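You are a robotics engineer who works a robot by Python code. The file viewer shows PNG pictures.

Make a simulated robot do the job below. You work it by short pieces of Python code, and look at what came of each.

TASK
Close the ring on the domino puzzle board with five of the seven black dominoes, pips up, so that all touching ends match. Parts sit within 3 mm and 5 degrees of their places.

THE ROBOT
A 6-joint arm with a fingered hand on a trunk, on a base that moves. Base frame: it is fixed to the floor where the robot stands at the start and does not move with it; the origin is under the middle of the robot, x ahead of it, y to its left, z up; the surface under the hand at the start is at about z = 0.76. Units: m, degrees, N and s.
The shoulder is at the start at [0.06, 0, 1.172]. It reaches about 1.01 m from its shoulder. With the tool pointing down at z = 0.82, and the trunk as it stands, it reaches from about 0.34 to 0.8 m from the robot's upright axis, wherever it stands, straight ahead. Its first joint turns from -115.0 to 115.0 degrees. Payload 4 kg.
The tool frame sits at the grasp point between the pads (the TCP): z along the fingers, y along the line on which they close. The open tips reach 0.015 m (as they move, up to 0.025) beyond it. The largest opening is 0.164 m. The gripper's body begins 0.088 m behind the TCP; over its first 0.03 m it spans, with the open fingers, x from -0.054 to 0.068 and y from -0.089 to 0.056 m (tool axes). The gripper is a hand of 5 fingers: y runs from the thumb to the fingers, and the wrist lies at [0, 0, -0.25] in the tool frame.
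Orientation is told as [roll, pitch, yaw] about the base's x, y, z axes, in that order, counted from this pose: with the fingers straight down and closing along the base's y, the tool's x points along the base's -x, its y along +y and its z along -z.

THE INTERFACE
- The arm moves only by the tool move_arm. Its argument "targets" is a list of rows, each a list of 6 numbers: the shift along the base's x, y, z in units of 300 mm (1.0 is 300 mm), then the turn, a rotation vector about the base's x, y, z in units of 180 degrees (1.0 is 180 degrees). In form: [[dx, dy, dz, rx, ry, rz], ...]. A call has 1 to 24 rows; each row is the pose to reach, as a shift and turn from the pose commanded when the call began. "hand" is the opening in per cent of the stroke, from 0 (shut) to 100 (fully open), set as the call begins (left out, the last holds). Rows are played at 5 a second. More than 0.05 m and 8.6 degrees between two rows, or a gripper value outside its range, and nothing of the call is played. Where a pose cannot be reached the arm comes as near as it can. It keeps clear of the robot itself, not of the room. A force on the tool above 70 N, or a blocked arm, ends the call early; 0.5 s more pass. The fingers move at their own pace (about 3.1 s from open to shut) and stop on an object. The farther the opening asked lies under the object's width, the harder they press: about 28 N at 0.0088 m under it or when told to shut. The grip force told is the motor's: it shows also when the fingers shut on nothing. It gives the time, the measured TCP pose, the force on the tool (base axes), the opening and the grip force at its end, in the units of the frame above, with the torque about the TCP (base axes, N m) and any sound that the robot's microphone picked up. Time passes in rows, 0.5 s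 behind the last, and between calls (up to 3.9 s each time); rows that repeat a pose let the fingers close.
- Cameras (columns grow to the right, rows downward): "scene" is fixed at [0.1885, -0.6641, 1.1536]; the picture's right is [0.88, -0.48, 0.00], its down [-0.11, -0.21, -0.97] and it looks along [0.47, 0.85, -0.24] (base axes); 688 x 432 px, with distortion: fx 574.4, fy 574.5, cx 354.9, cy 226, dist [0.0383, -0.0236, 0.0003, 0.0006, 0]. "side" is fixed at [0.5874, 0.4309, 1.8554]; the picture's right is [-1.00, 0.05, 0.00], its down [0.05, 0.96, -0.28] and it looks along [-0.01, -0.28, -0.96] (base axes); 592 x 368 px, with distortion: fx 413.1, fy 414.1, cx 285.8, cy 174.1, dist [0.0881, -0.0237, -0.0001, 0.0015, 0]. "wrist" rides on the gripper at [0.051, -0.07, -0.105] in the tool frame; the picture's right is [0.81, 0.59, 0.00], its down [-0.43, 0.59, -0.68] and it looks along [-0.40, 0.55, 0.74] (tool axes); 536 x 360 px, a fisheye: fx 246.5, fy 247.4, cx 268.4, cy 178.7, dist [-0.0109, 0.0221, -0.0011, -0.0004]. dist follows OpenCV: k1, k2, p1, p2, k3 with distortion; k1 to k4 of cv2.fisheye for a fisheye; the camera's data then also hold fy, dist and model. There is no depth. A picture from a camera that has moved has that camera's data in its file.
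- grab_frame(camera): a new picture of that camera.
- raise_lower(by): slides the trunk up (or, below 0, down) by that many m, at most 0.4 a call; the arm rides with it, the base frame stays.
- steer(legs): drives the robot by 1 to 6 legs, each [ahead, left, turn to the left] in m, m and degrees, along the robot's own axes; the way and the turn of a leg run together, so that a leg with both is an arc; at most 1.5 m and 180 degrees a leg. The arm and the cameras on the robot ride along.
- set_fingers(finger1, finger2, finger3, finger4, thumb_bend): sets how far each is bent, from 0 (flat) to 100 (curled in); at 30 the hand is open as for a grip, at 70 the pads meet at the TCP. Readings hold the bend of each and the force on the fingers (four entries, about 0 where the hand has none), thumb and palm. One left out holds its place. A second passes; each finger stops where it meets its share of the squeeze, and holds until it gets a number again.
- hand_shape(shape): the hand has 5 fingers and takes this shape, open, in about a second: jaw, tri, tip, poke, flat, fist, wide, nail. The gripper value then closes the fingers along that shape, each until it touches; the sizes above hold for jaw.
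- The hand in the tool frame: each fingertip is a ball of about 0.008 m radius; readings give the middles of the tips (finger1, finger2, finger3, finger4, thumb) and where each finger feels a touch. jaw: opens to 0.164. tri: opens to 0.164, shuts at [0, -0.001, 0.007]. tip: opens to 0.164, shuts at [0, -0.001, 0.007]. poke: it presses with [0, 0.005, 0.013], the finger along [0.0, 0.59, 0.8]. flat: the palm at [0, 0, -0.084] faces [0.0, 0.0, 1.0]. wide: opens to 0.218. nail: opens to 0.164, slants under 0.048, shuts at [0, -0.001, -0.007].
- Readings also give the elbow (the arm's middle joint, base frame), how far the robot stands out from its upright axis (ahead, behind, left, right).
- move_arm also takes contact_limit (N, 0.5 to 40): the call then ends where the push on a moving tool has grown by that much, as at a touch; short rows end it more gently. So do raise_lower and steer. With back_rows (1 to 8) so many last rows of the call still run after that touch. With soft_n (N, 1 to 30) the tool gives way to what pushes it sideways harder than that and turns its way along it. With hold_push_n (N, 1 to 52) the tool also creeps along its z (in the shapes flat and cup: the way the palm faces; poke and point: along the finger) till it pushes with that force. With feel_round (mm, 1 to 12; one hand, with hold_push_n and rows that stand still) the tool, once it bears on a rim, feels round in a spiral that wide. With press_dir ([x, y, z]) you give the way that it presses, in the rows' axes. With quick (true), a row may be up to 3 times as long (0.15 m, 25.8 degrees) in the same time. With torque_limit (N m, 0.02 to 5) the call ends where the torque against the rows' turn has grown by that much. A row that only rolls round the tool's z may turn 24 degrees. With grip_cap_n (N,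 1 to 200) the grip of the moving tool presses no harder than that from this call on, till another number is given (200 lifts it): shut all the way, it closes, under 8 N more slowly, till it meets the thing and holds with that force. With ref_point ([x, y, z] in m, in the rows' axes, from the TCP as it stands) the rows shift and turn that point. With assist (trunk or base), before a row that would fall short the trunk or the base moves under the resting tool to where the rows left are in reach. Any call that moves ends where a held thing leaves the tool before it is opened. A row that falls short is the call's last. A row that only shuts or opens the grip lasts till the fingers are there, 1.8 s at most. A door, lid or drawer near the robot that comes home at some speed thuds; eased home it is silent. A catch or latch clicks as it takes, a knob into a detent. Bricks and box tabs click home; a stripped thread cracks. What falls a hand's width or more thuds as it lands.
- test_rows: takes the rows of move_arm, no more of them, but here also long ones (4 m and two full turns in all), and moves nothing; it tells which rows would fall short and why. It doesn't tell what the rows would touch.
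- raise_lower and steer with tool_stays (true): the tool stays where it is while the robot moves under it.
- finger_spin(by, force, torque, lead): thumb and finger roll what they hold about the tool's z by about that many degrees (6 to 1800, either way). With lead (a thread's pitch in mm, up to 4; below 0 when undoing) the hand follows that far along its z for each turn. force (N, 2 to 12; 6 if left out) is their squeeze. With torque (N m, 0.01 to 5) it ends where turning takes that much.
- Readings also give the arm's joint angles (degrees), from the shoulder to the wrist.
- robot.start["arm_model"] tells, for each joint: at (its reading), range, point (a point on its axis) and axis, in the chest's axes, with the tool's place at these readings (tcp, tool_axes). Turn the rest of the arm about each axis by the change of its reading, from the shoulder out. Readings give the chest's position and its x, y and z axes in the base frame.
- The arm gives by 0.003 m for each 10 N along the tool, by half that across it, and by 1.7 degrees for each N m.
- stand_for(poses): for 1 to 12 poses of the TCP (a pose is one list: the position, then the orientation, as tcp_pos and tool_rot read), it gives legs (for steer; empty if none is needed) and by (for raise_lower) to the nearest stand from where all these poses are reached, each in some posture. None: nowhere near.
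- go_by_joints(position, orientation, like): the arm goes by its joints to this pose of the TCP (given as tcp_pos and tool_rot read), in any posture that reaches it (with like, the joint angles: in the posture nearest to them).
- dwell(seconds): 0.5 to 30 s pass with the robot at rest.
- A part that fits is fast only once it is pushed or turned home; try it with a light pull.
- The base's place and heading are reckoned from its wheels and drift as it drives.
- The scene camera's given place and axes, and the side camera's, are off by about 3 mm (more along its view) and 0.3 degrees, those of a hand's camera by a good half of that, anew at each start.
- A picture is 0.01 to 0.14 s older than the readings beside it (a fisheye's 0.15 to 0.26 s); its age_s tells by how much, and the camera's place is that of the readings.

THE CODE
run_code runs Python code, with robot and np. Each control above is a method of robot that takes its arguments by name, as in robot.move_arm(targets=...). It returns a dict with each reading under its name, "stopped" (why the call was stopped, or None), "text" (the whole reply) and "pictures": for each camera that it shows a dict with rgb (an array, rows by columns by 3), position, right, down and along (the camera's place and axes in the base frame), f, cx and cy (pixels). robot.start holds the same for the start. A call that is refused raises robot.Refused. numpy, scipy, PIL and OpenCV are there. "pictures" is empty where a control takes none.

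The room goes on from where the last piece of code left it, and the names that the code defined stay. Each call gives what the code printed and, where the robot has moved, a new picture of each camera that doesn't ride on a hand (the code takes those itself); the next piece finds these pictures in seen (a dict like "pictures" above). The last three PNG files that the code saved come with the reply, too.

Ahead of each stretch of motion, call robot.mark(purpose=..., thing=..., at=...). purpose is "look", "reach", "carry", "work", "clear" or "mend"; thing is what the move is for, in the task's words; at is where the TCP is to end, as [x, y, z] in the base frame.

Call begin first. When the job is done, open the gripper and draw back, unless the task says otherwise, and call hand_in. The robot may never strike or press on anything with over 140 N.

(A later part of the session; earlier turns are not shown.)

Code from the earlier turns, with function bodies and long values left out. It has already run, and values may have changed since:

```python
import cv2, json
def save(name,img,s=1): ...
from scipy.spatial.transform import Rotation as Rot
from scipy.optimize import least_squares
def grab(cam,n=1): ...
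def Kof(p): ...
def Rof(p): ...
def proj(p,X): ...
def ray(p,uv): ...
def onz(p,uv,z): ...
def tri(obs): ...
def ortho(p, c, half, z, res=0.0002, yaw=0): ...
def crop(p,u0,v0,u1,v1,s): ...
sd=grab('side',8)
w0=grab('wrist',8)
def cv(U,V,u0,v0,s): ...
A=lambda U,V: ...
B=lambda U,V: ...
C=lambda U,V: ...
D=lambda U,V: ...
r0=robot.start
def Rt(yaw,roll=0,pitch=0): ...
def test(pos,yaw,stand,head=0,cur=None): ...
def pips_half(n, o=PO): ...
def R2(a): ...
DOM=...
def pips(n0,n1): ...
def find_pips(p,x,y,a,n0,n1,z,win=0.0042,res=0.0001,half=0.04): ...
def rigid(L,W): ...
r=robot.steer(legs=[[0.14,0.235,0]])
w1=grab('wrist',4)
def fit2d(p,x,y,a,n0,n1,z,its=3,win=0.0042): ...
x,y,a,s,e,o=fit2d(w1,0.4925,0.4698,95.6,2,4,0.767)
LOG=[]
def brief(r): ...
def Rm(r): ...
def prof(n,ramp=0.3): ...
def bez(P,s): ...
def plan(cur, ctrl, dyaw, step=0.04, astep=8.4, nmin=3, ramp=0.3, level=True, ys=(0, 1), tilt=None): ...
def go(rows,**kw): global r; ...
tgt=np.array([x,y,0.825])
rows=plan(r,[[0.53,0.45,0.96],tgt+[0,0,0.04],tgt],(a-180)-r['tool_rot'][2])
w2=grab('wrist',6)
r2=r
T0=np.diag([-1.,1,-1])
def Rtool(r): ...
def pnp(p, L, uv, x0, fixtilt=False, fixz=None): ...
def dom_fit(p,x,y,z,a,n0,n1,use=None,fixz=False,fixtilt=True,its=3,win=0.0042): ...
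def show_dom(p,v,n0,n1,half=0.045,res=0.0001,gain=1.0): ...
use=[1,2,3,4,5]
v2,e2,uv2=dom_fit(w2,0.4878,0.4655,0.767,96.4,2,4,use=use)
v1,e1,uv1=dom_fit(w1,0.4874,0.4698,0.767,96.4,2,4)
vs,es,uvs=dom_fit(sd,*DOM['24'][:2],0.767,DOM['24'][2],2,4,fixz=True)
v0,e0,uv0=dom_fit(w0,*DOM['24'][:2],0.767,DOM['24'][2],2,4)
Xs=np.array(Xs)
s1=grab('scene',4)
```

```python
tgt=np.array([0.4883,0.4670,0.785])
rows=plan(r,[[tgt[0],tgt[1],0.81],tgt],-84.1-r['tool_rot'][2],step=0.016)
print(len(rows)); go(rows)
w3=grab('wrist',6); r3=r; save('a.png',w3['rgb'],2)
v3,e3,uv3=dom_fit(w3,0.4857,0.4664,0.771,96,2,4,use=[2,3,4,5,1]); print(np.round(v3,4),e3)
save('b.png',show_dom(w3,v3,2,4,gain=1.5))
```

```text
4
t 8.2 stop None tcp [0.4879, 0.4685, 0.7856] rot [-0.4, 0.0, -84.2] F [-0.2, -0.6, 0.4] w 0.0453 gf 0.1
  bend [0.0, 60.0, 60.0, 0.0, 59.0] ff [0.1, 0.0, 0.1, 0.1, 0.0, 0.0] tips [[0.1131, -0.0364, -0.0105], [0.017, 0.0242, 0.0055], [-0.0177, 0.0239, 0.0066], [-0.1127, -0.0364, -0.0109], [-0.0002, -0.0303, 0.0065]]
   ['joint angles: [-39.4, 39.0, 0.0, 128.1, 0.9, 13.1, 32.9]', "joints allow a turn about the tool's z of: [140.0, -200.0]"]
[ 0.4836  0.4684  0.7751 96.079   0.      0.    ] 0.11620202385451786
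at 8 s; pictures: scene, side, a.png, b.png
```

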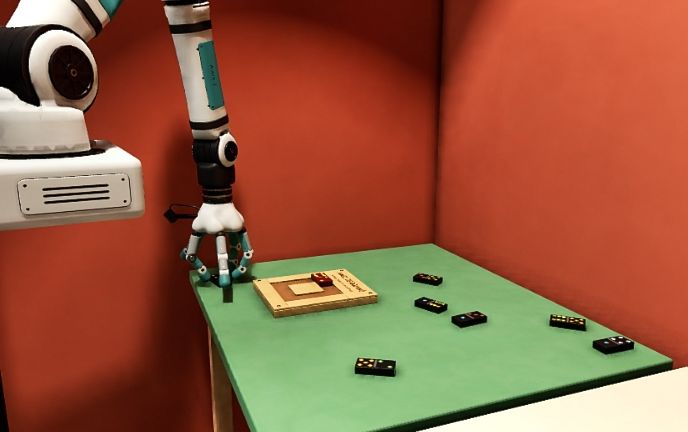

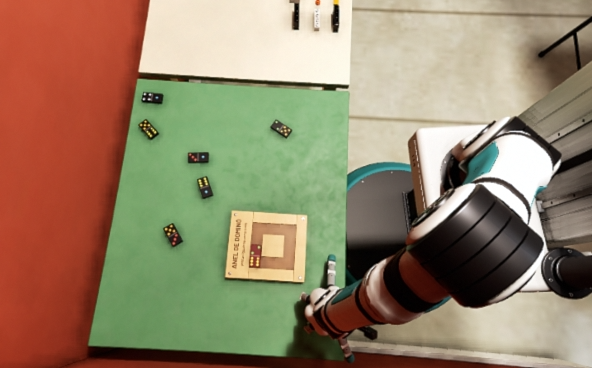

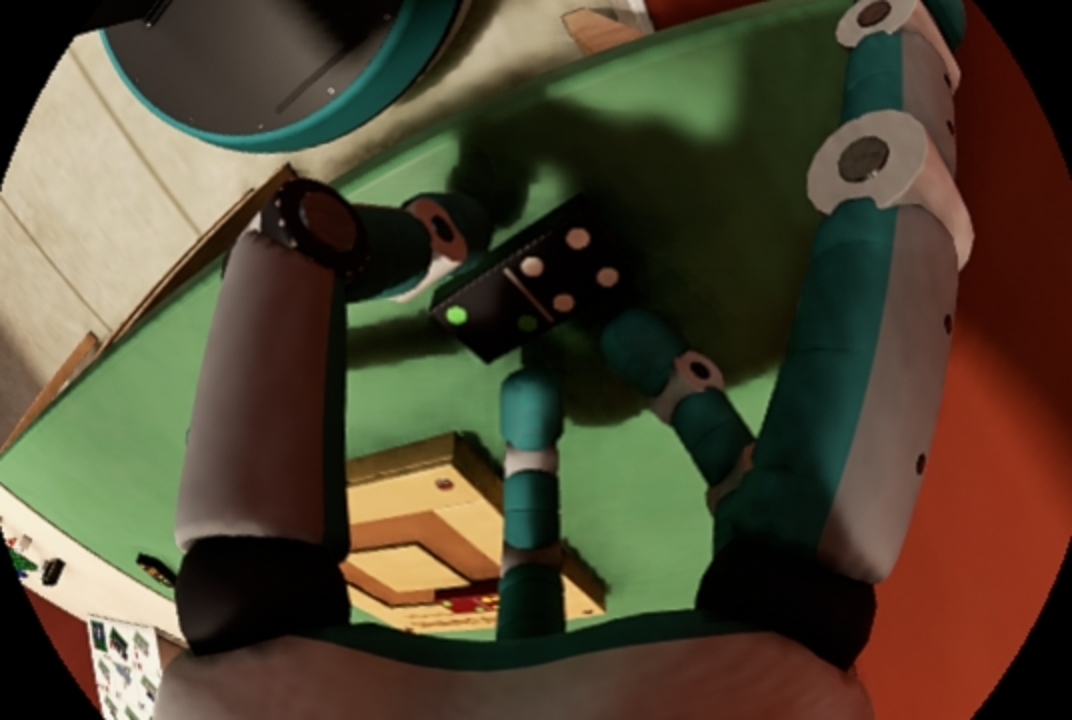

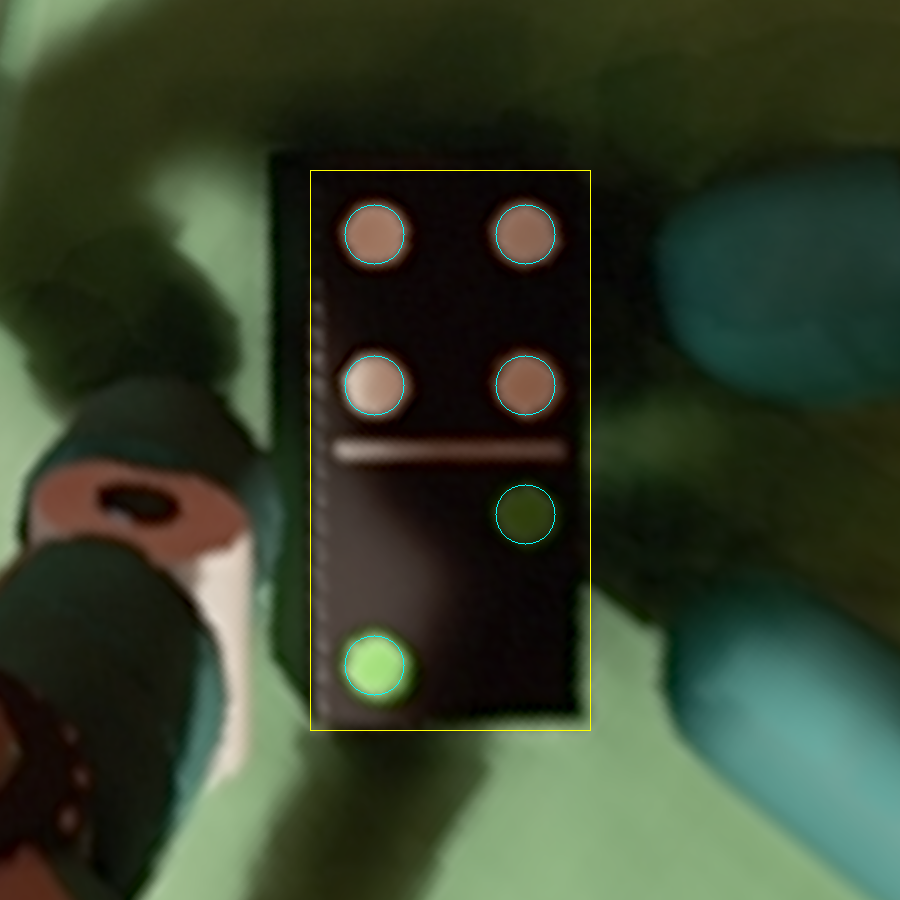

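```python
def lin(d,n,yaw=0): return [[float(v) for v in np.r_[np.array(d)*k/n/0.3,0,0,yaw*k/n/180]] for k in range(1,n+1)]
rows=[[-0.001/0.3,-0.0005/0.3,-0.004/0.3,0,0,0]]+[[-0.001/0.3,-0.0005/0.3,-(0.004+0.002*k)/0.3,0,0,0] for k in range(1,8)]
go(rows,contact_limit=2.0,grip_cap_n=8)
print(r['text'])
w4=grab('wrist',6); r4=r; save('a.png',w4['rgb'],2)
v4,e4,uv4=dom_fit(w4,*v3[:4],2,4); print(np.round(v4,4),e4)
```

```text
t 9.8 stop stopped in row 6: the force on the tool changed by as much as was asked; the commanded pose now lies on the row's line, as far along as the tool got tcp [0.4891, 0.467, 0.7758] rot [-0.3, 0.0, -84.2] F [0.1, 0.0, 0.8] w 0.0454 gf 0.0
  bend [0.0, 60.0, 59.0, 0.0, 59.0] ff [0.0, 1.2, 0.1, 0.0, 0.0, 0.1] tips [[0.1131, -0.0364, -0.0105], [0.017, 0.0242, 0.0055], [-0.0189, 0.024, 0.0061], [-0.1127, -0.0364, -0.0109], [-0.0002, -0.0303, 0.0065]]
   ['touch: [-, [0.016, 0.024, 0.0168], -, -, -]', 'joint angles: [-39.2, 40.6, 0.0, 127.6, 1.0, 12.0, 32.7]', "joints allow a turn about the tool's z of: [140.0, -210.0]", "stopped in row 6: the force on the tool changed by as much as was asked; the commanded pose now lies on the row's line, as far along as the tool got"]
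t: 9.8
tcp_pos: [0.4891, 0.467, 0.7758]
tool_rot: [-0.3, 0.0, -84.2]
ft_force: [0.1, 0.0, 0.8]
wrist_torque: [0.02, -0.03, 0.0]
gripper_width: 0.0454
gripper_force: 0.0
shape: tri
bend: [0.0, 60.0, 59.0, 0.0, 59.0]
finger forces: [0.0, 1.2, 0.1, 0.0, 0.0, 0.1]
fingertips: [[0.1131, -0.0364, -0.0105], [0.017, 0.0242, 0.0055], [-0.0189, 0.024, 0.0061], [-0.1127, -0.0364, -0.0109], [-0.0002, -0.0303, 0.0065]]
touch: [-, [0.016, 0.024, 0.0168], -, -, -]
joint angles: [-39.2, 40.6, 0.0, 127.6, 1.0, 12.0, 32.7]
elbow: [0.3941, 0.3896, 1.415]
joints allow a turn about the tool's z of: [140.0, -210.0]
trunk travel left (down, up): [-0.7, 0.29]
robot x, y, heading: [0.1347, 0.2262, 0.3]
stands out: [0.42, 0.349, 0.365, 0.312]
chest position: [0.1364, 0.2267, 1.1707]
chest axes: [[1.0, 0.0044, -0.0009], [-0.0044, 1.0, -0.0019], [0.0009, 0.0019, 1.0]]
stopped in row 6: the force on the tool changed by as much as was asked; the commanded pose now lies on the row's line, as far along as the tool got
[ 0.4845  0.4677  0.7748 95.9424  0.      0.    ] 0.05983351180492439
at 10 s; pictures: scene, side, a.png
```

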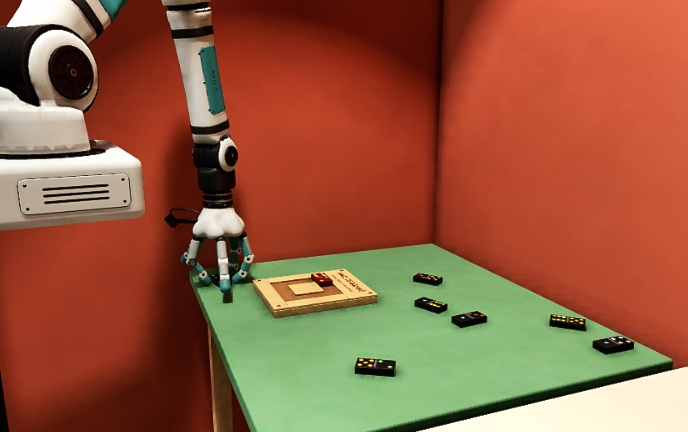

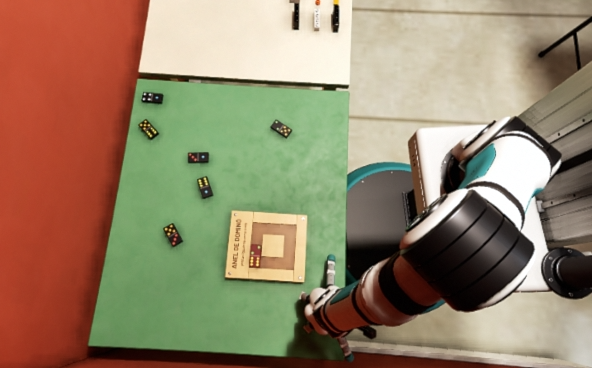

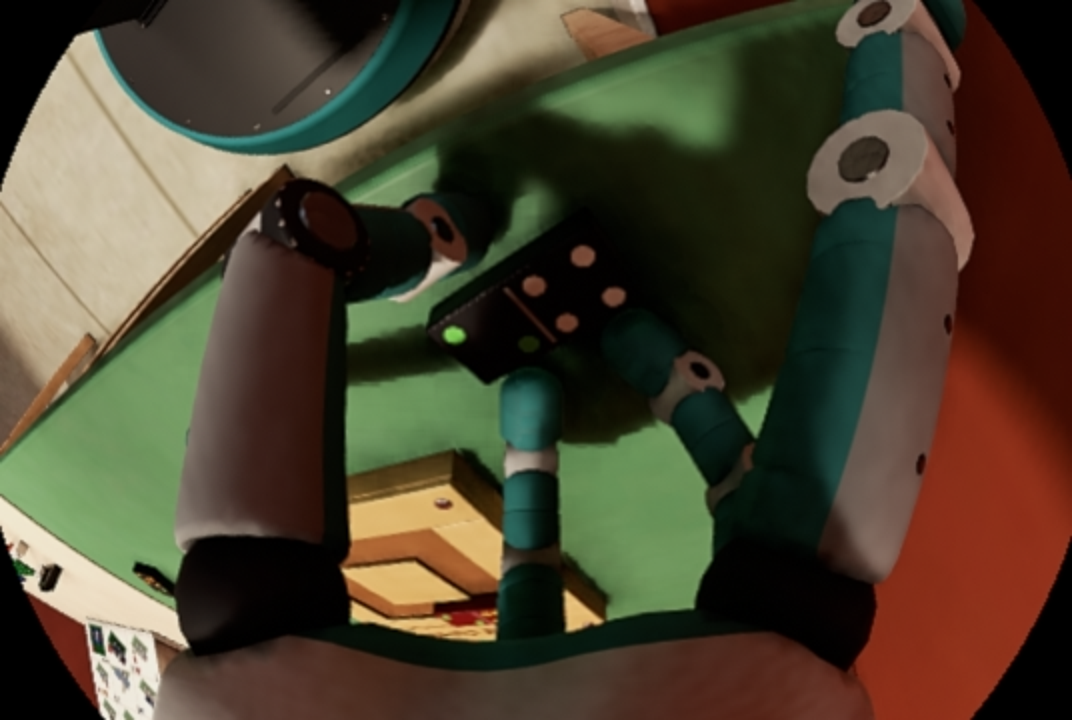

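```python
go([[0,0,0.0008/0.3,0,0,0]]*3,hand=0,grip_cap_n=8)
w5=grab('wrist',6); r5=r; save('a.png',w5['rgb'],2)
v5,e5,uv5=dom_fit(w5,*v4[:4],2,4); print(np.round(v5,4),e5)
print(dom_fit(w5,*v4[:4],2,4,fixtilt=False)[:2])
save('b.png',show_dom(w5,v5,2,4,gain=1.8))
```

```text
t 11.5 stop None tcp [0.4876, 0.4688, 0.7744] rot [-0.4, -0.1, -84.1] F [0.1, 0.1, -0.4] w 0.0277 gf 8.3
  bend [14.0, 63.0, 63.0, 14.0, 64.0] ff [0.1, 5.3, 3.1, 0.1, 8.1, 0.1] tips [[0.1029, -0.0335, -0.0035], [0.0117, 0.0184, 0.007], [-0.013, 0.0195, 0.0055], [-0.1034, -0.0337, -0.0036], [-0.0003, -0.022, 0.0077]]
   ['mean force: [-0.31, -0.21, 0.64]', 'touch: [-, [0.0119, 0.0118, 0.0075], [-0.0134, 0.0126, 0.0065], -, [0.0, -0.0159, 0.0076]]', 'joint angles: [-39.3, 40.5, 0.0, 127.7, 1.1, 12.0, 32.6]', "joints allow a turn about the tool's z of: [140.0, -200.0]"]
[ 0.4843  0.467   0.7748 96.5534  0.      0.    ] 0.16456285361184825
(array([ 0.48418827,  0.46709121,  0.77496626, 96.65201069,  0.18475207,
       -0.25348986]), np.float64(0.16201072750175977))
at 11 s; pictures: scene, side, a.png, b.png
```

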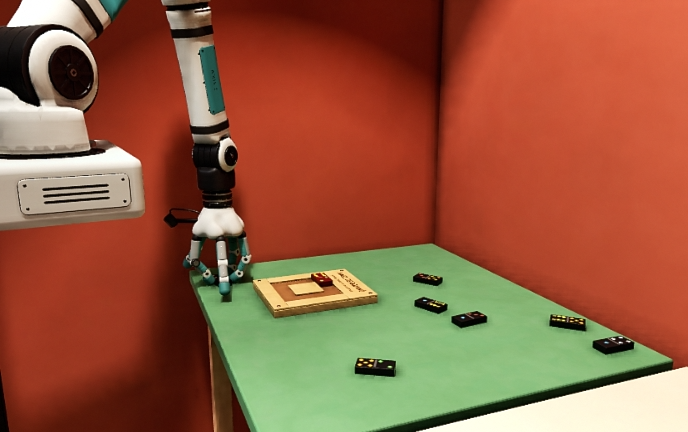

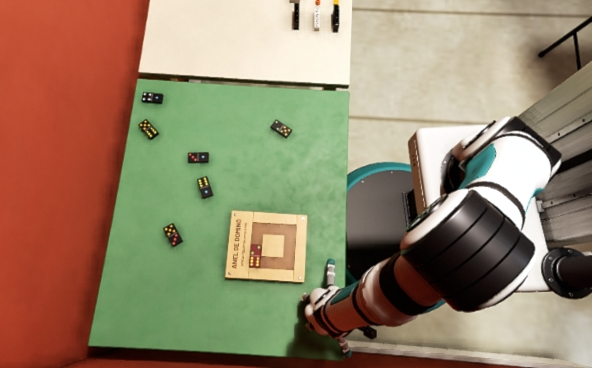

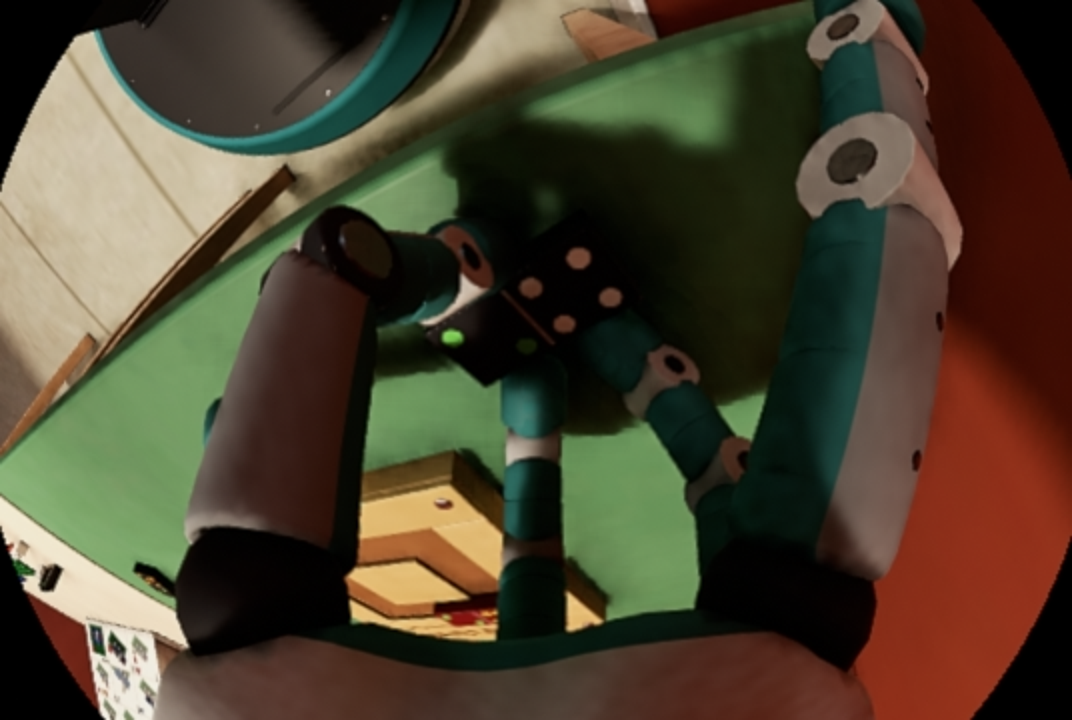

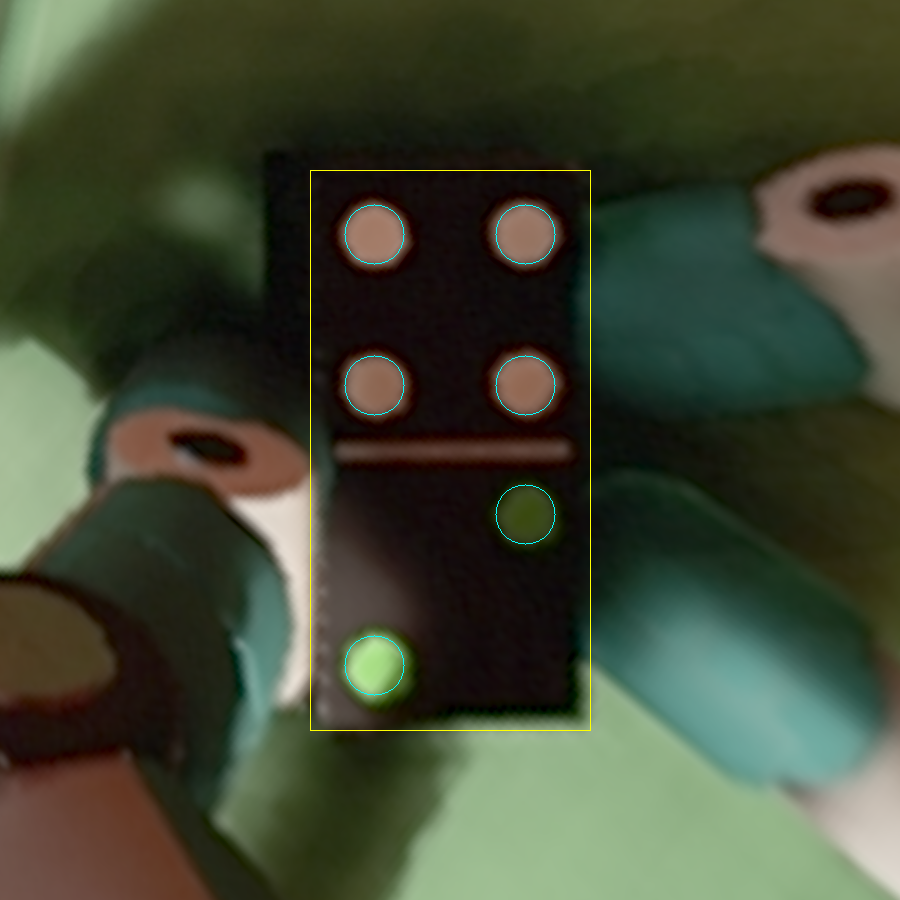

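```python
CT=np.array([0.0513,-0.0700,-0.1045]); CR=np.array([[0.8097,0.5869,0.0008],[-0.4306,0.595,-0.6786],[-0.3988,0.5491,0.7345]])
u,_,vt=np.linalg.svd(CR); CR=u@vt
def tcp_of(p):
    R=Rof(p).T@CR
    return p['position']-R@CT, Rot.from_matrix(R@T0).as_euler('xyz',degrees=True)
for p,rr in ((w0,r0),(w2,r2),(w3,r3),(w4,r4),(w5,r5)): 
    t,e=tcp_of(p); print(np.round(t,4),np.round(e,2),rr['tcp_pos'],rr['tool_rot'])
def state(p):
    t,e=tcp_of(p); return {'tcp_pos':t,'tool_rot':e}
def carry_rows(cur,tgt,dyaw,h,nlift=2,step=0.04,hend=None,nmin=6,level=False):
    p0=np.array(cur['tcp_pos']); tgt=np.array(tgt); hend=h if hend is None else hend
    P=[p0,p0+[0,0,h],np.r_[p0[:2]*0.5+tgt[:2]*0.5,max(p0[2]+h,tgt[2]+hend)*0.5+0.5*min(p0[2]+h,tgt[2]+hend)],tgt+[0,0,hend],tgt]
    lev=(Rt(cur['tool_rot'][2])*Rm(cur).inv()).as_rotvec() if level else np.zeros(3)
    for n in range(nmin,25):
        ss=prof(n,0.15); pos=np.array([bez(P,s) for s in ss])
        m=n-nlift; yy=np.r_[np.zeros(nlift),prof(m,0.25 if abs(dyaw)<140 else 0.1)*dyaw]
        if np.linalg.norm(np.diff(np.vstack([p0,pos]),axis=0),axis=1).max()<=step and np.abs(np.diff(np.r_[0,yy])).max()<=8.45: break
    else: raise Exception('too long')
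    return [[float(v) for v in np.r_[(q-p0)/0.3,(Rt(y)*Rot.from_rotvec(lev*s)).as_rotvec()/np.pi]] for s,q,y in zip(ss,pos,yy)]
cur=state(w5); tgt=[0.648,0.277,0.812]
rows=carry_rows(cur,tgt,167.3,0.11,nlift=2,hend=0.04)
print(np.round(np.array(rows)[:,[0,1,2,5]]*[300,300,300,180],1)); print(robot.test_rows(targets=rows)['text'][:200])
```

```text
[0.4486 0.1854 1.0507] [-0.08  0.22 -0.12] [0.449, 0.1862, 1.051] [-0.1, 0.2, -0.1]
[0.4858 0.4686 0.8267] [  0.18  -0.12 -83.69] [0.4852, 0.4685, 0.8271] [0.2, -0.1, -83.7]
[0.4888 0.4677 0.7854] [-3.700e-01 -1.000e-02 -8.421e+01] [0.4879, 0.4685, 0.7856] [-0.4, 0.0, -84.2]
[0.4894 0.4664 0.7757] [ -0.4    0.13 -84.2 ] [0.4891, 0.467, 0.7758] [-0.3, 0.0, -84.2]
[0.4888 0.4668 0.776 ] [ -0.43   0.14 -84.19] [0.4876, 0.4688, 0.7744] [-0.4, -0.1, -84.1]
[[ 0.000e+00 -1.000e-01  4.400e+00  0.000e+00]
 [ 7.000e-01 -8.000e-01  1.580e+01  0.000e+00]
 [ 2.900e+00 -3.400e+00  3.060e+01  2.900e+00]
 [ 7.000e+00 -8.400e+00  4.450e+01  1.000e+01]
 [ 1.270e+01 -1.510e+01  5.590e+01  1.820e+01]
 [ 1.970e+01 -2.350e+01  6.500e+01  2.640e+01]
 [ 2.790e+01 -3.330e+01  7.200e+01  3.460e+01]
 [ 3.710e+01 -4.420e+01  7.720e+01  4.280e+01]
 [ 4.700e+01 -5.610e+01  8.080e+01  5.090e+01]
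 [ 5.760e+01 -6.860e+01  8.300e+01  5.910e+01]
 [ 6.850e+01 -8.170e+01  8.380e+01  6.730e+01]
 [ 7.960e+01 -9.490e+01  8.360e+01  7.550e+01]
 [ 9.070e+01 -1.082e+02  8.240e+01  8.370e+01]
 [ 1.016e+02 -1.212e+02  8.030e+01  9.180e+01]
 [ 1.122e+02 -1.337e+02  7.750e+01  1.000e+02]
 [ 1.221e+02 -1.456e+02  7.390e+01  1.082e+02]
 [ 1.313e+02 -1.565e+02  6.980e+01  1.164e+02]
 [ 1.395e+02 -1.663e+02  6.510e+01  1.245e+02]
 [ 1.465e+02 -1.747e+02  5.990e+01  1.327e+02]
 [ 1.522e+02 -1.815e+02  5.410e+01  1.409e+02]
 [ 1.563e+02 -1.864e+02  4.790e+01  1.491e+02]
 [ 1.585e+02 -1.890e+02  4.190e+01  1.573e+02]
 [ 1.591e+02 -1.898e+02  3.760e+01  1.644e+02]
 [ 1.592e+02 -1.898e+02  3.600e+01  1.673e+02]]
every row is in reach
fingertips at the last pose, as now bent (base frame): [[0.669, 0.171, 0.814], [0.629, 0.268, 0.805], [0.631, 0.293, 0.806], [0.693, 0.376, 0.814], [0.669, 0.275, 0.805]]
at 11 s; pictures: scene, side
```

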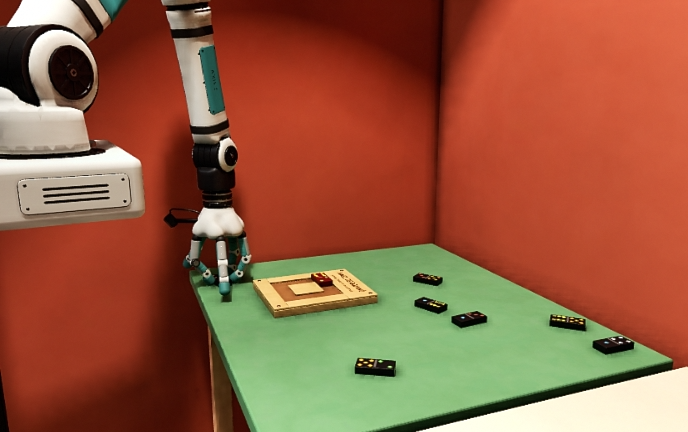

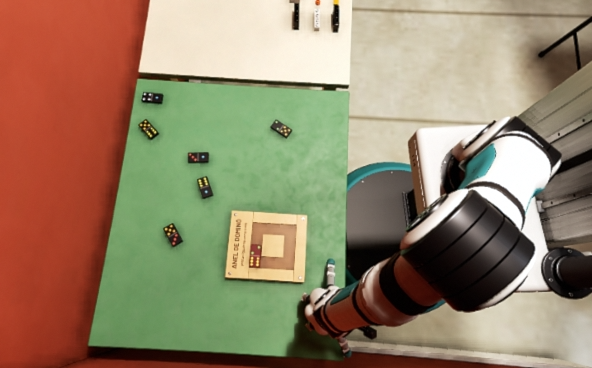

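```python
robot.mark(purpose='carry',thing='black domino 2-4',at=[0.648,0.277,0.793])
go(rows)
w6=grab('wrist',6); r6=r; save('a.png',w6['rgb'],2)
def to_tool(p,v):
    t,e=tcp_of(p); R=Rot.from_euler('xyz',e,degrees=True)
    return R.inv().apply(v[:3]-t),R.inv()*Rt(v[3],v[4],v[5])
def from_tool(p,h):
    t,e=tcp_of(p); R=Rot.from_euler('xyz',e,degrees=True); E=(R*h[1]).as_euler('xyz',degrees=True)
    return np.r_[t+R.apply(h[0]),E[2],E[0],E[1]]
H=to_tool(w5,v5); g=from_tool(w6,H); print('predicted',np.round(g,4),tcp_of(w6))
v6,e6,uv6=dom_fit(w6,*g[:4],2,4); print(np.round(v6,4),e6, np.round(uv6-uv5,2).tolist())
print(dom_fit(w6,*g[:4],2,4,fixtilt=False)[:2])
save('b.png',ortho(w6,[0.612,0.31],0.11,0.779,res=0.0002,yaw=-6.4))
```

```text
t 14.8 stop stopped in row 15: the held thing left the tool; the commanded pose is now the measured one tcp [0.5766, 0.3624, 0.8573] rot [-0.3, 0.1, -1.8] F [-0.2, -0.5, -0.3] w 0.0168 gf 0.1
  bend [0.0, 66.0, 65.0, 0.0, 66.0] ff [0.0, 0.1, 0.0, 0.0, 0.1, 0.1] tips [[0.1118, -0.0361, -0.0096], [0.01, 0.0127, 0.0074], [-0.0107, 0.0152, 0.0071], [-0.1119, -0.0357, -0.0097], [0.0002, -0.0164, 0.0074]]
   ['joint angles: [-19.6, 28.9, 0.0, 127.1, -0.4, 24.1, -67.8]', "joints allow a turn about the tool's z of: [240.0, -100.0]", 'stopped in row 15: the held thing left the tool; the commanded pose is now the measured one']
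predicted [ 5.775000e-01  3.584000e-01  8.555000e-01  1.787952e+02 -1.423000e-01
 -7.660000e-02] (array([0.57832299, 0.36289918, 0.85674872]), array([-0.29200258,  0.22133502, -1.9487769 ]))
[  0.5864   0.3724   0.8307 167.117    0.       0.    ] 6.211348586546904 [[11.58, -17.0], [9.71, -4.23], [-8.98, 6.76], [-4.18, 2.96], [-1.79, 5.57], [7.97, -0.4]]
(array([  0.54528354,   0.32055178,   0.92044833, 200.68757962,
        19.2866596 , -16.14646358]), np.float64(12.61179573078599))
at 15 s; pictures: scene, side, a.png, b.png
```

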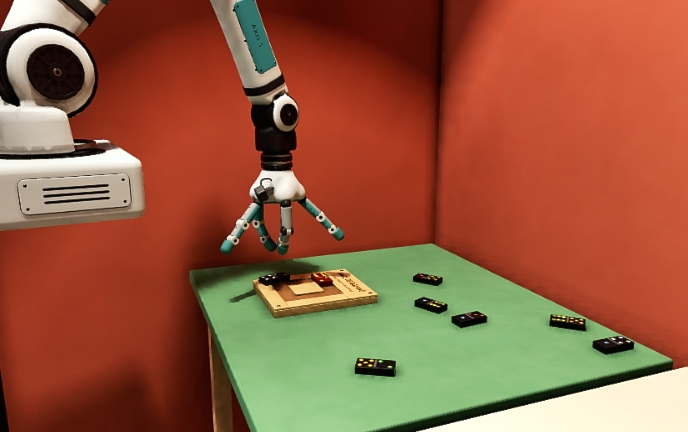

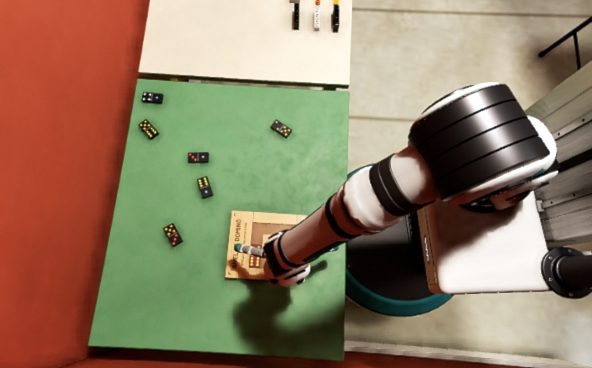

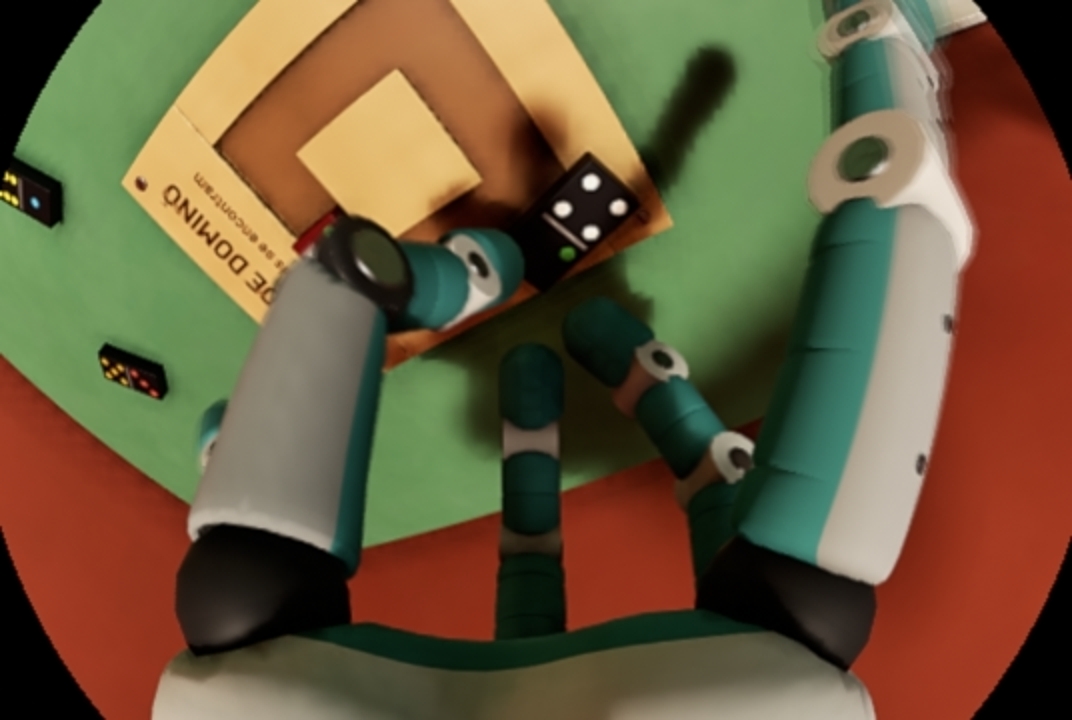

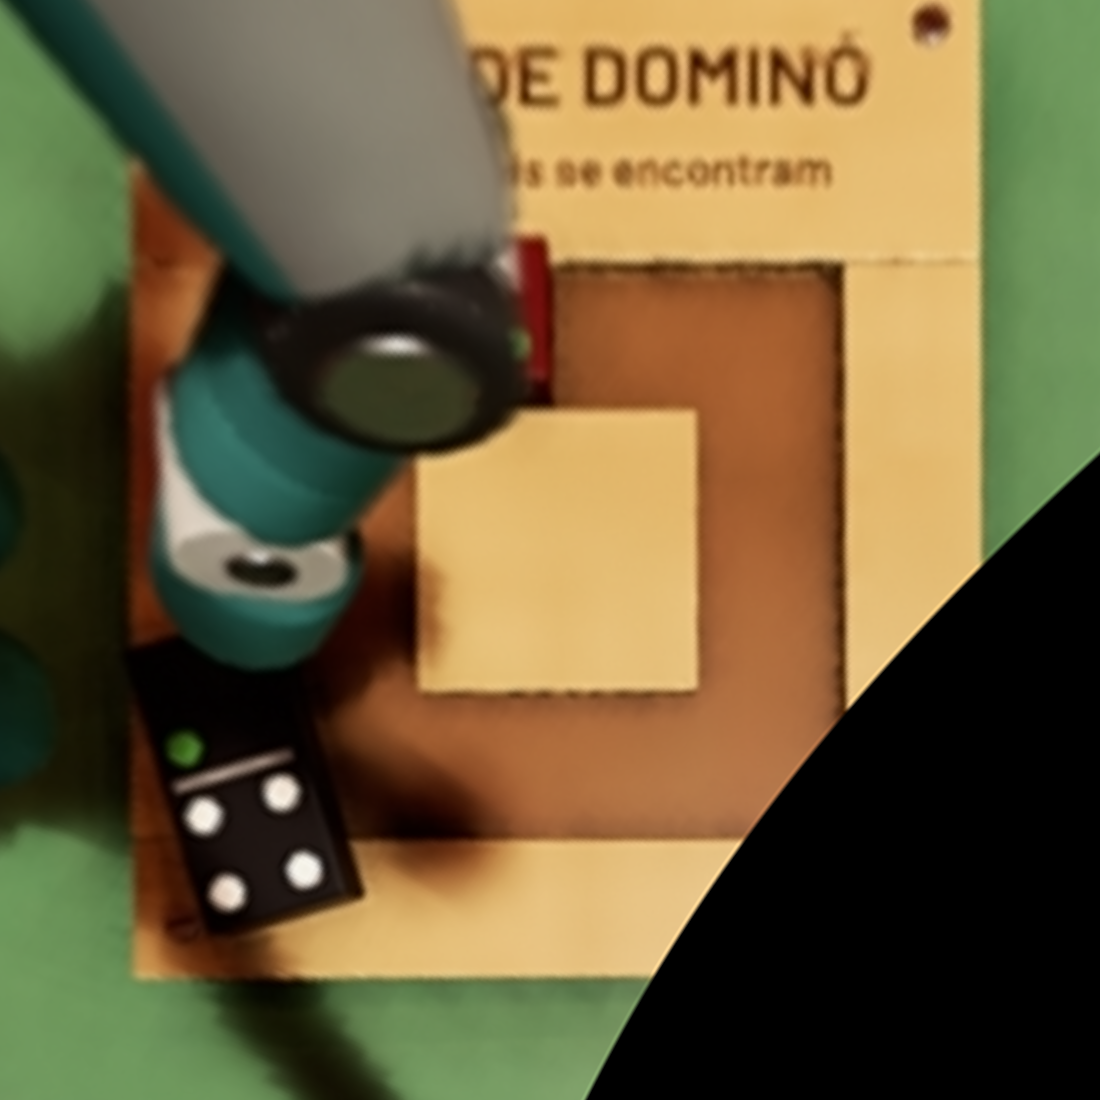

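```python
from scipy.ndimage import map_coordinates
w6=grab('wrist',6)
def samp(img,uv): return np.stack([map_coordinates(img[:,:,c],[uv[...,1],uv[...,0]],order=3,mode='nearest') for c in range(3)],-1)
BP=dict(I=0.028,O=0.0575,W=0.085,N=0.0855,F=0.115)
def board_edges(BP):
    I,O,W,N,F=[BP[k] for k in 'IOWNF']
    # (name, p0, p1, normal pointing from the light top away)
    return [('If',(I,-I),(I,I),(1,0)),('In',(-I,-I),(-I,I),(-1,0)),('Il',(-I,I),(I,I),(0,1)),('Ir',(-I,-I),(I,-I),(0,-1)),
            ('Of',(O,-O),(O,O),(-1,0)),('On',(-O,-O),(-O,O),(1,0)),('Ol',(-O,O),(O,O),(0,-1)),('Or',(-O,-O),(O,-O),(0,1)),
            ('Bf',(F,-W),(F,W),(1,0)),('Bn',(-N,-W),(-N,W),(-1,0)),('Bl',(-N,W),(F,W),(0,1)),('Br',(-N,-W),(F,-W),(0,-1))]
def bX(v,L): 
    L=np.atleast_2d(L); L=np.c_[L,np.zeros(len(L))] if L.shape[1]==2 else L
    return Rt(v[3],v[4],v[5]).apply(L)+v[:3]
def light_mask(c):
    R,G,B=c[...,0],c[...,1],c[...,2]
    return (R>G)&(G>B*1.15)&(R>110)&(G>0.68*R)
def edge_obs(p,v,BP,rng=3.0,sp=0.002,names=None):
    img=p['rgb']; obs=[]; Hh,Ww=img.shape[:2]
    coef=[__import__('scipy').ndimage.spline_filter(img[:,:,c],3) for c in range(3)]
    sm=lambda uv:np.stack([map_coordinates(coef[c],[uv[...,1],uv[...,0]],order=3,prefilter=False,mode='nearest') for c in range(3)],-1)
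    for ei,(nm,a,b,n) in enumerate(board_edges(BP)):
        if names and nm not in names: continue
        a,b,n=map(np.array,(a,b,n)); Ln=np.linalg.norm(b-a); ts=np.arange(0.003,Ln-0.0029,sp)/Ln
        L=a+ts[:,None]*(b-a); u0=proj(p,bX(v,L)); tn=proj(p,bX(v,L+(b-a)/Ln*1e-4))-u0; tn/=np.linalg.norm(tn,axis=1)[:,None]
        nn=np.c_[-tn[:,1],tn[:,0]]; sg=np.sign(((proj(p,bX(v,L+n*1e-4))-u0)*nn).sum(1)); nn*=sg[:,None]
        s=np.arange(-rng-3,rng+3.01,0.1); uv=u0[:,None]+s[None,:,None]*nn[:,None]
        c=(sm(uv)+sm(uv+tn[:,None])+sm(uv-tn[:,None]))/3
        g=c[...,0] if nm[0]=='B' else c[...,1]
        d=-np.gradient(g,axis=1)*10
        for i in range(len(L)):
            if not(6<u0[i,0]<Ww-7 and 6<u0[i,1]<Hh-7): continue
            j=30+np.argmax(d[i,30:-30])
            if j<=30 or j>=len(s)-31 or d[i,j]<14: continue
            if not light_mask(c[i,j-25]): continue
            o=c[i,j+25]
            if nm[0]!='B' and not(o[0]>o[1]*1.35 and o[1]>o[2]*1.15): continue
            if nm[0]=='B' and not((o[1]>o[0]*1.05 and o[1]>o[2]*1.25) or (o[0]>o[1] and o[1]>o[2]*1.4)): continue
            wv=np.clip(d[i,j-12:j+13]-0.5*d[i,j],0,None); sj=(wv*s[j-12:j+13]).sum()/wv.sum()
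            obs.append((ei,ts[i],u0[i]+sj*nn[i],nn[i]))
    return obs
def edge_res(p,v,BP,obs):
    E=board_edges(BP); L=np.array([np.array(E[e][1])+t*(np.array(E[e][2])-np.array(E[e][1])) for e,t,_,_ in obs])
    return ((proj(p,bX(v,L))-np.array([o[2] for o in obs]))*np.array([o[3] for o in obs])).sum(1)
XS=np.array([.001,.001,.001,.5,.5,.5])
def board_fit(p,v,free=(0,1,2,3),names=None,rngs=(4,2,1.5),verbose=True):
    v=np.array(v,float); free=list(free)
    for rng in rngs:
        obs=edge_obs(p,v,BP,rng,names=names)
        def full(u): w=v.copy(); w[free]=u; return w
        s=least_squares(lambda u:edge_res(p,full(u),BP,obs),v[free],x_scale=XS[free],loss='soft_l1',f_scale=0.25); v=full(s.x)
    res=edge_res(p,v,BP,obs); ei=np.array([o[0] for o in obs]); E=board_edges(BP)
    if verbose: print('board',np.round(v,4),{E[e][0]:(int((ei==e).sum()),round(float(np.median(res[ei==e])),2)) for e in sorted(set(ei))})
    return v,obs
def draw_obs(p,v,obs,s=3):
    im=crop(p,0,0,p['rgb'].shape[1],p['rgb'].shape[0],s).astype(np.uint8).copy()
    for o in obs: cv2.circle(im,tuple(int(round(x)) for x in (o[2]+.5)*s-.5),1,(0,0,255),-1)
    return im
b6,ob6=board_fit(w6,[0.6118,0.3086,0.779,-6.4,0,0])
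board_fit(w6,b6,free=range(6))
b0,ob0=board_fit(w0,[0.6145,0.3109,0.7765,-6.6,0,0],rngs=(2,1.5,1.5))
b1,ob1=board_fit(w1,b6,rngs=(3,2,1.5))
b2,ob2=board_fit(w2,b6,rngs=(3,2,1.5))
b3,ob3=board_fit(w3,b6,rngs=(3,2,1.5))
save('a.png',draw_obs(w6,b6,ob6,3)[:700,:1100])
d6,e,uv=dom_fit(w6,0.5665,0.3765,0.79,190,2,4,use=[1,2,3,4,5]); print('domino',np.round(d6,4),e)
save('b.png',show_dom(w6,d6,2,4,gain=1.5))
s1=grab('scene',4); save('c.png',crop(s1,245,260,345,310,12))
```

```text
board [ 0.6107  0.3094  0.7794 -6.1442  0.      0.    ] {'If': (24, 0.06), 'In': (26, -0.13), 'Il': (24, 0.07), 'Ir': (26, 0.05), 'Of': (28, -0.08), 'On': (24, 0.79), 'Or': (40, 0.12), 'Bf': (61, -0.14), 'Bn': (36, 0.27), 'Bl': (3, 0.01), 'Br': (54, 0.08)}
board [ 0.6108  0.3093  0.779  -6.1693  0.1005 -0.2822] {'If': (24, -0.05), 'In': (26, 0.0), 'Il': (25, -0.06), 'Ir': (26, 0.06), 'Of': (28, -0.02), 'On': (24, 0.71), 'Or': (40, 0.18), 'Bf': (61, 0.0), 'Bn': (36, 0.18), 'Bl': (3, -0.35), 'Br': (54, 0.07)}
board [ 0.6122  0.3083  0.7804 -6.6064  0.      0.    ] {'If': (26, -0.15), 'Il': (21, -0.05), 'Ir': (24, 0.11), 'Of': (37, -0.13), 'Ol': (45, -0.26), 'Or': (38, -0.19), 'Bf': (83, -0.01), 'Bn': (17, -0.12), 'Bl': (98, -0.02), 'Br': (46, -0.17)}
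board [ 0.6121  0.3097  0.78   -6.2458  0.      0.    ] {'If': (26, 0.07), 'In': (7, -0.07), 'Il': (26, 0.11), 'Of': (47, 0.09), 'On': (12, 0.47), 'Ol': (55, 0.07), 'Bf': (43, 0.03), 'Bn': (18, 0.13), 'Bl': (98, 0.02), 'Br': (5, 0.11)}
board [ 0.6071  0.31    0.7819 -6.3286  0.      0.    ] {'If': (26, -0.05), 'In': (26, -0.35), 'Il': (26, -0.08), 'Ir': (26, -0.03), 'Of': (23, -0.22), 'On': (31, 0.08), 'Ol': (32, 0.03), 'Or': (25, -0.06), 'Bf': (59, -0.09), 'Bn': (35, 0.17), 'Bl': (55, 0.0), 'Br': (40, -0.05)}
board [ 0.6066  0.3112  0.7817 -6.3108  0.      0.    ] {'If': (26, -0.15), 'In': (24, -0.3), 'Il': (25, -0.16), 'Ir': (25, -0.01), 'Of': (22, -0.25), 'On': (24, 0.09), 'Ol': (33, -0.01), 'Or': (21, -0.18), 'Bf': (52, -0.21), 'Bn': (27, 0.09), 'Bl': (56, 0.05), 'Br': (31, -0.1)}
domino [  0.5751   0.3855   0.7636 192.7639   0.       0.    ] 1.736080432536634
at 15 s; pictures: a.png, b.png, c.png
```

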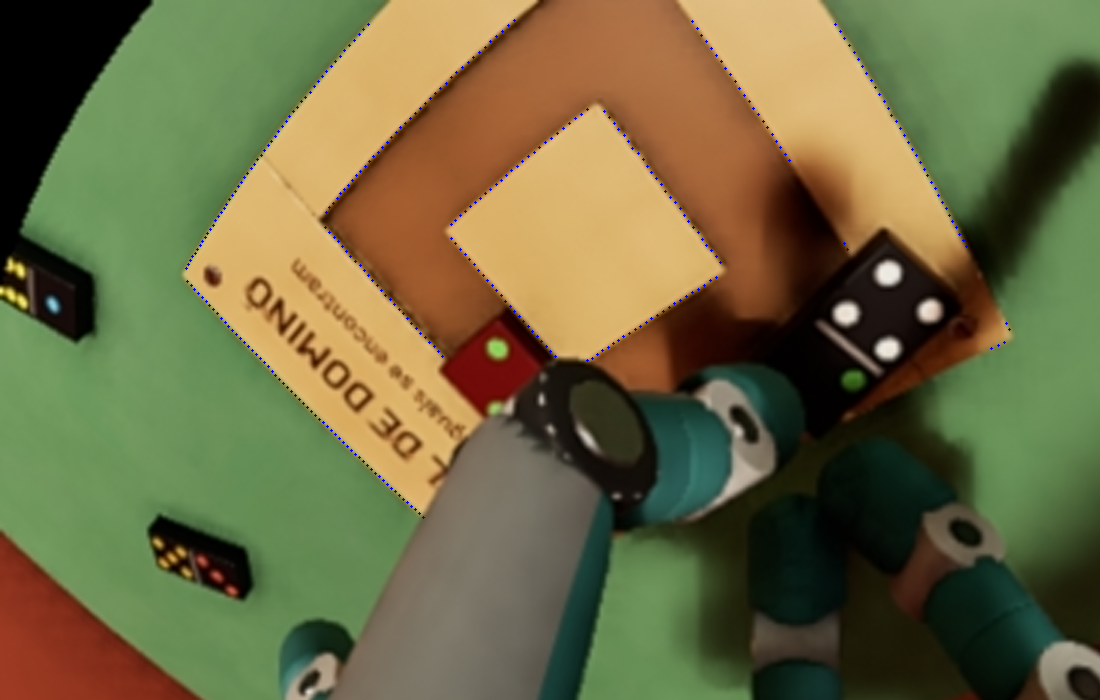

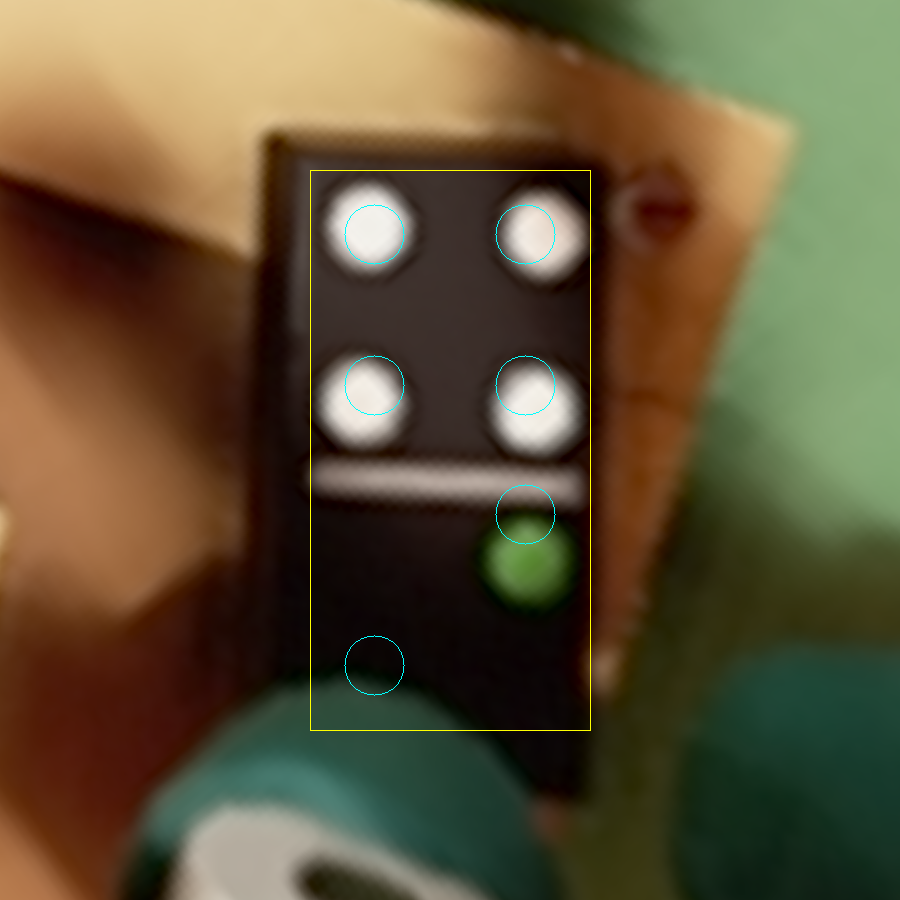

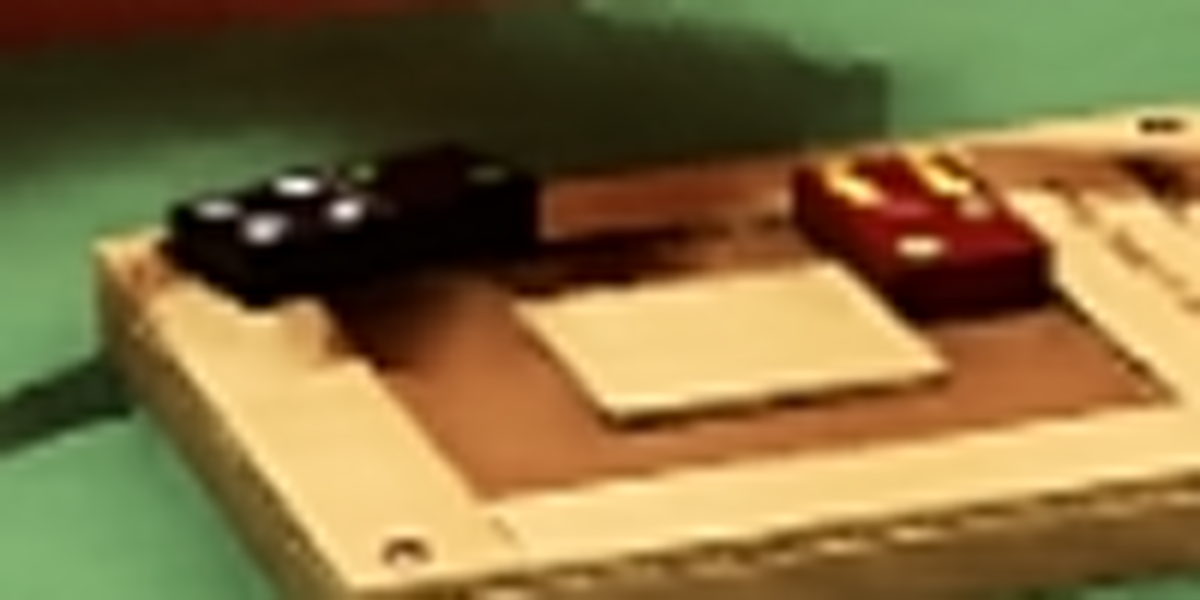

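```python
d6,e,uv6=dom_fit(w6,0.5605,0.3740,0.791,190,2,4,use=[1,2,3,4,5]); print('domino',np.round(d6,4),e)
b4,ob4=board_fit(w4,b3,rngs=(3,2,1.5))
v3,e3,uv3=dom_fit(w3,*v3[:4],2,4)
def corr(p,m,n=None):
    # m: mount error in camera axes (3 shift, 3 rotvec); n: pose noise in base axes
    q=dict(p); R=Rof(p); pos=p['position']+R.T@m[:3]; Rn=Rot.from_rotvec(m[3:]).as_matrix().T@R
    if n is not None:
        pos=pos+n[:3]; Rn=Rn@Rot.from_rotvec(n[3:]).as_matrix().T
    q['position']=pos; q['right'],q['down'],q['along']=Rn; return q
views=[(w0,ob0,uv0,None,0),(w1,ob1,uv1,[0,1,2,3,4,5],1),(w2,ob2,uv2,[1,2,3,4,5],1),(w3,ob3,uv3,[0,1,2,3,4,5],1),(w4,ob4,uv4,[0,1,2,3,4,5],1),(w6,ob6,None,None,1)]
def unpack(u):
    m=u[:6]*np.r_[[1e-3]*3,[np.pi/180]*3]; b=np.r_[u[6:9]*1e-3,u[9],0,0]; bb=np.r_[u[10:12]*1e-3,b[2],u[12],0,0]
    bp=dict(zip('IOWNF',u[13:18]*1e-3)); d=np.r_[u[18:21]*1e-3,u[21],0,0]; po,hc=u[22:24]*1e-3
    ns=u[24:].reshape(-1,6)*np.r_[[1e-3]*3,[np.pi/180]*3]
    return m,b,bb,bp,d,po,hc,ns
def resid(u):
    m,b,bb,bp,d,po,hc,ns=unpack(u); out=[u[:3]/np.array([1.7,1.7,3]),u[3:6]/0.17,(u[24:].reshape(-1,6)/np.r_[[.4]*3,[.06]*3]).ravel()]
    L=np.vstack([pips_half(2,po)+[-hc,0],pips_half(4,po)+[hc,0]])
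    for (p,ob,uv,use,fr),n in zip(views,ns):
        q=corr(p,m,n); e=edge_res(q,b if fr else bb,bp,ob)/0.6; out.append(np.sign(e)*np.sqrt(2*0.3*(np.sqrt(0.3**2+e*e)-0.3)))
        if use: out.append(((proj(q,bX(d,L))-uv)[use]/0.12).ravel())
    return np.concatenate(out)
u0=np.r_[np.zeros(6),610,309.5,779,-6.3,613,309,-6.6,28,57.5,85,85.5,115,486,467,772,96,7.56,14,np.zeros(36)]
s=least_squares(resid,u0); u=s.x; sig=np.sqrt(np.diag(np.linalg.inv(s.jac.T@s.jac)))
np.set_printoptions(suppress=True,linewidth=200)
for nm,sl in (('mount',slice(0,6)),('board',slice(6,10)),('board0',slice(10,13)),('IOWNF',slice(13,18)),('dom',slice(18,22)),('po hc',slice(22,24))): print(nm,np.round(u[sl],2),np.round(sig[sl],2))
print(np.round(u[24:].reshape(-1,6),2))
```

```text
domino [  0.5528   0.3568   0.8221 181.2551   0.       0.    ] 7.009512052369175
board [ 0.6087  0.3093  0.78   -6.0907  0.      0.    ] {'If': (25, -0.19), 'In': (25, -0.35), 'Il': (25, -0.05), 'Ir': (26, -0.27), 'Of': (23, -0.26), 'On': (23, -0.01), 'Ol': (32, -0.02), 'Or': (18, -0.02), 'Bf': (32, 0.02), 'Bn': (25, 0.14), 'Bl': (53, -0.04), 'Br': (11, -0.28)}
mount [2.46 0.58 1.9  0.07 0.02 0.  ] [0.62 1.46 1.67 0.05 0.12 0.12]
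board [609.59 312.16 779.87  -6.15] [0.58 0.56 2.18 0.17]
board0 [610.06 310.44  -6.59] [0.85 0.88 0.21]
IOWNF [ 27.97  57.36  84.73  84.79 114.86] [0.07 0.12 0.18 0.19 0.25]
dom [486.31 469.46 774.29  96.08] [0.4  0.47 2.19 0.18]
po hc [ 7.51 13.95] [0.03 0.06]
[[ 0.    0.   -0.05  0.01  0.01  0.  ]
 [-0.38 -0.09  0.    0.    0.06 -0.03]
 [ 0.26  0.17 -0.5   0.05  0.04  0.03]
 [ 0.49 -0.55 -0.14  0.01  0.06 -0.  ]
 [-0.65  0.36 -0.07 -0.09 -0.08  0.03]
 [ 0.28  0.1   0.75  0.   -0.04 -0.03]]
at 15 s; pictures: none, as the robot has not moved
```

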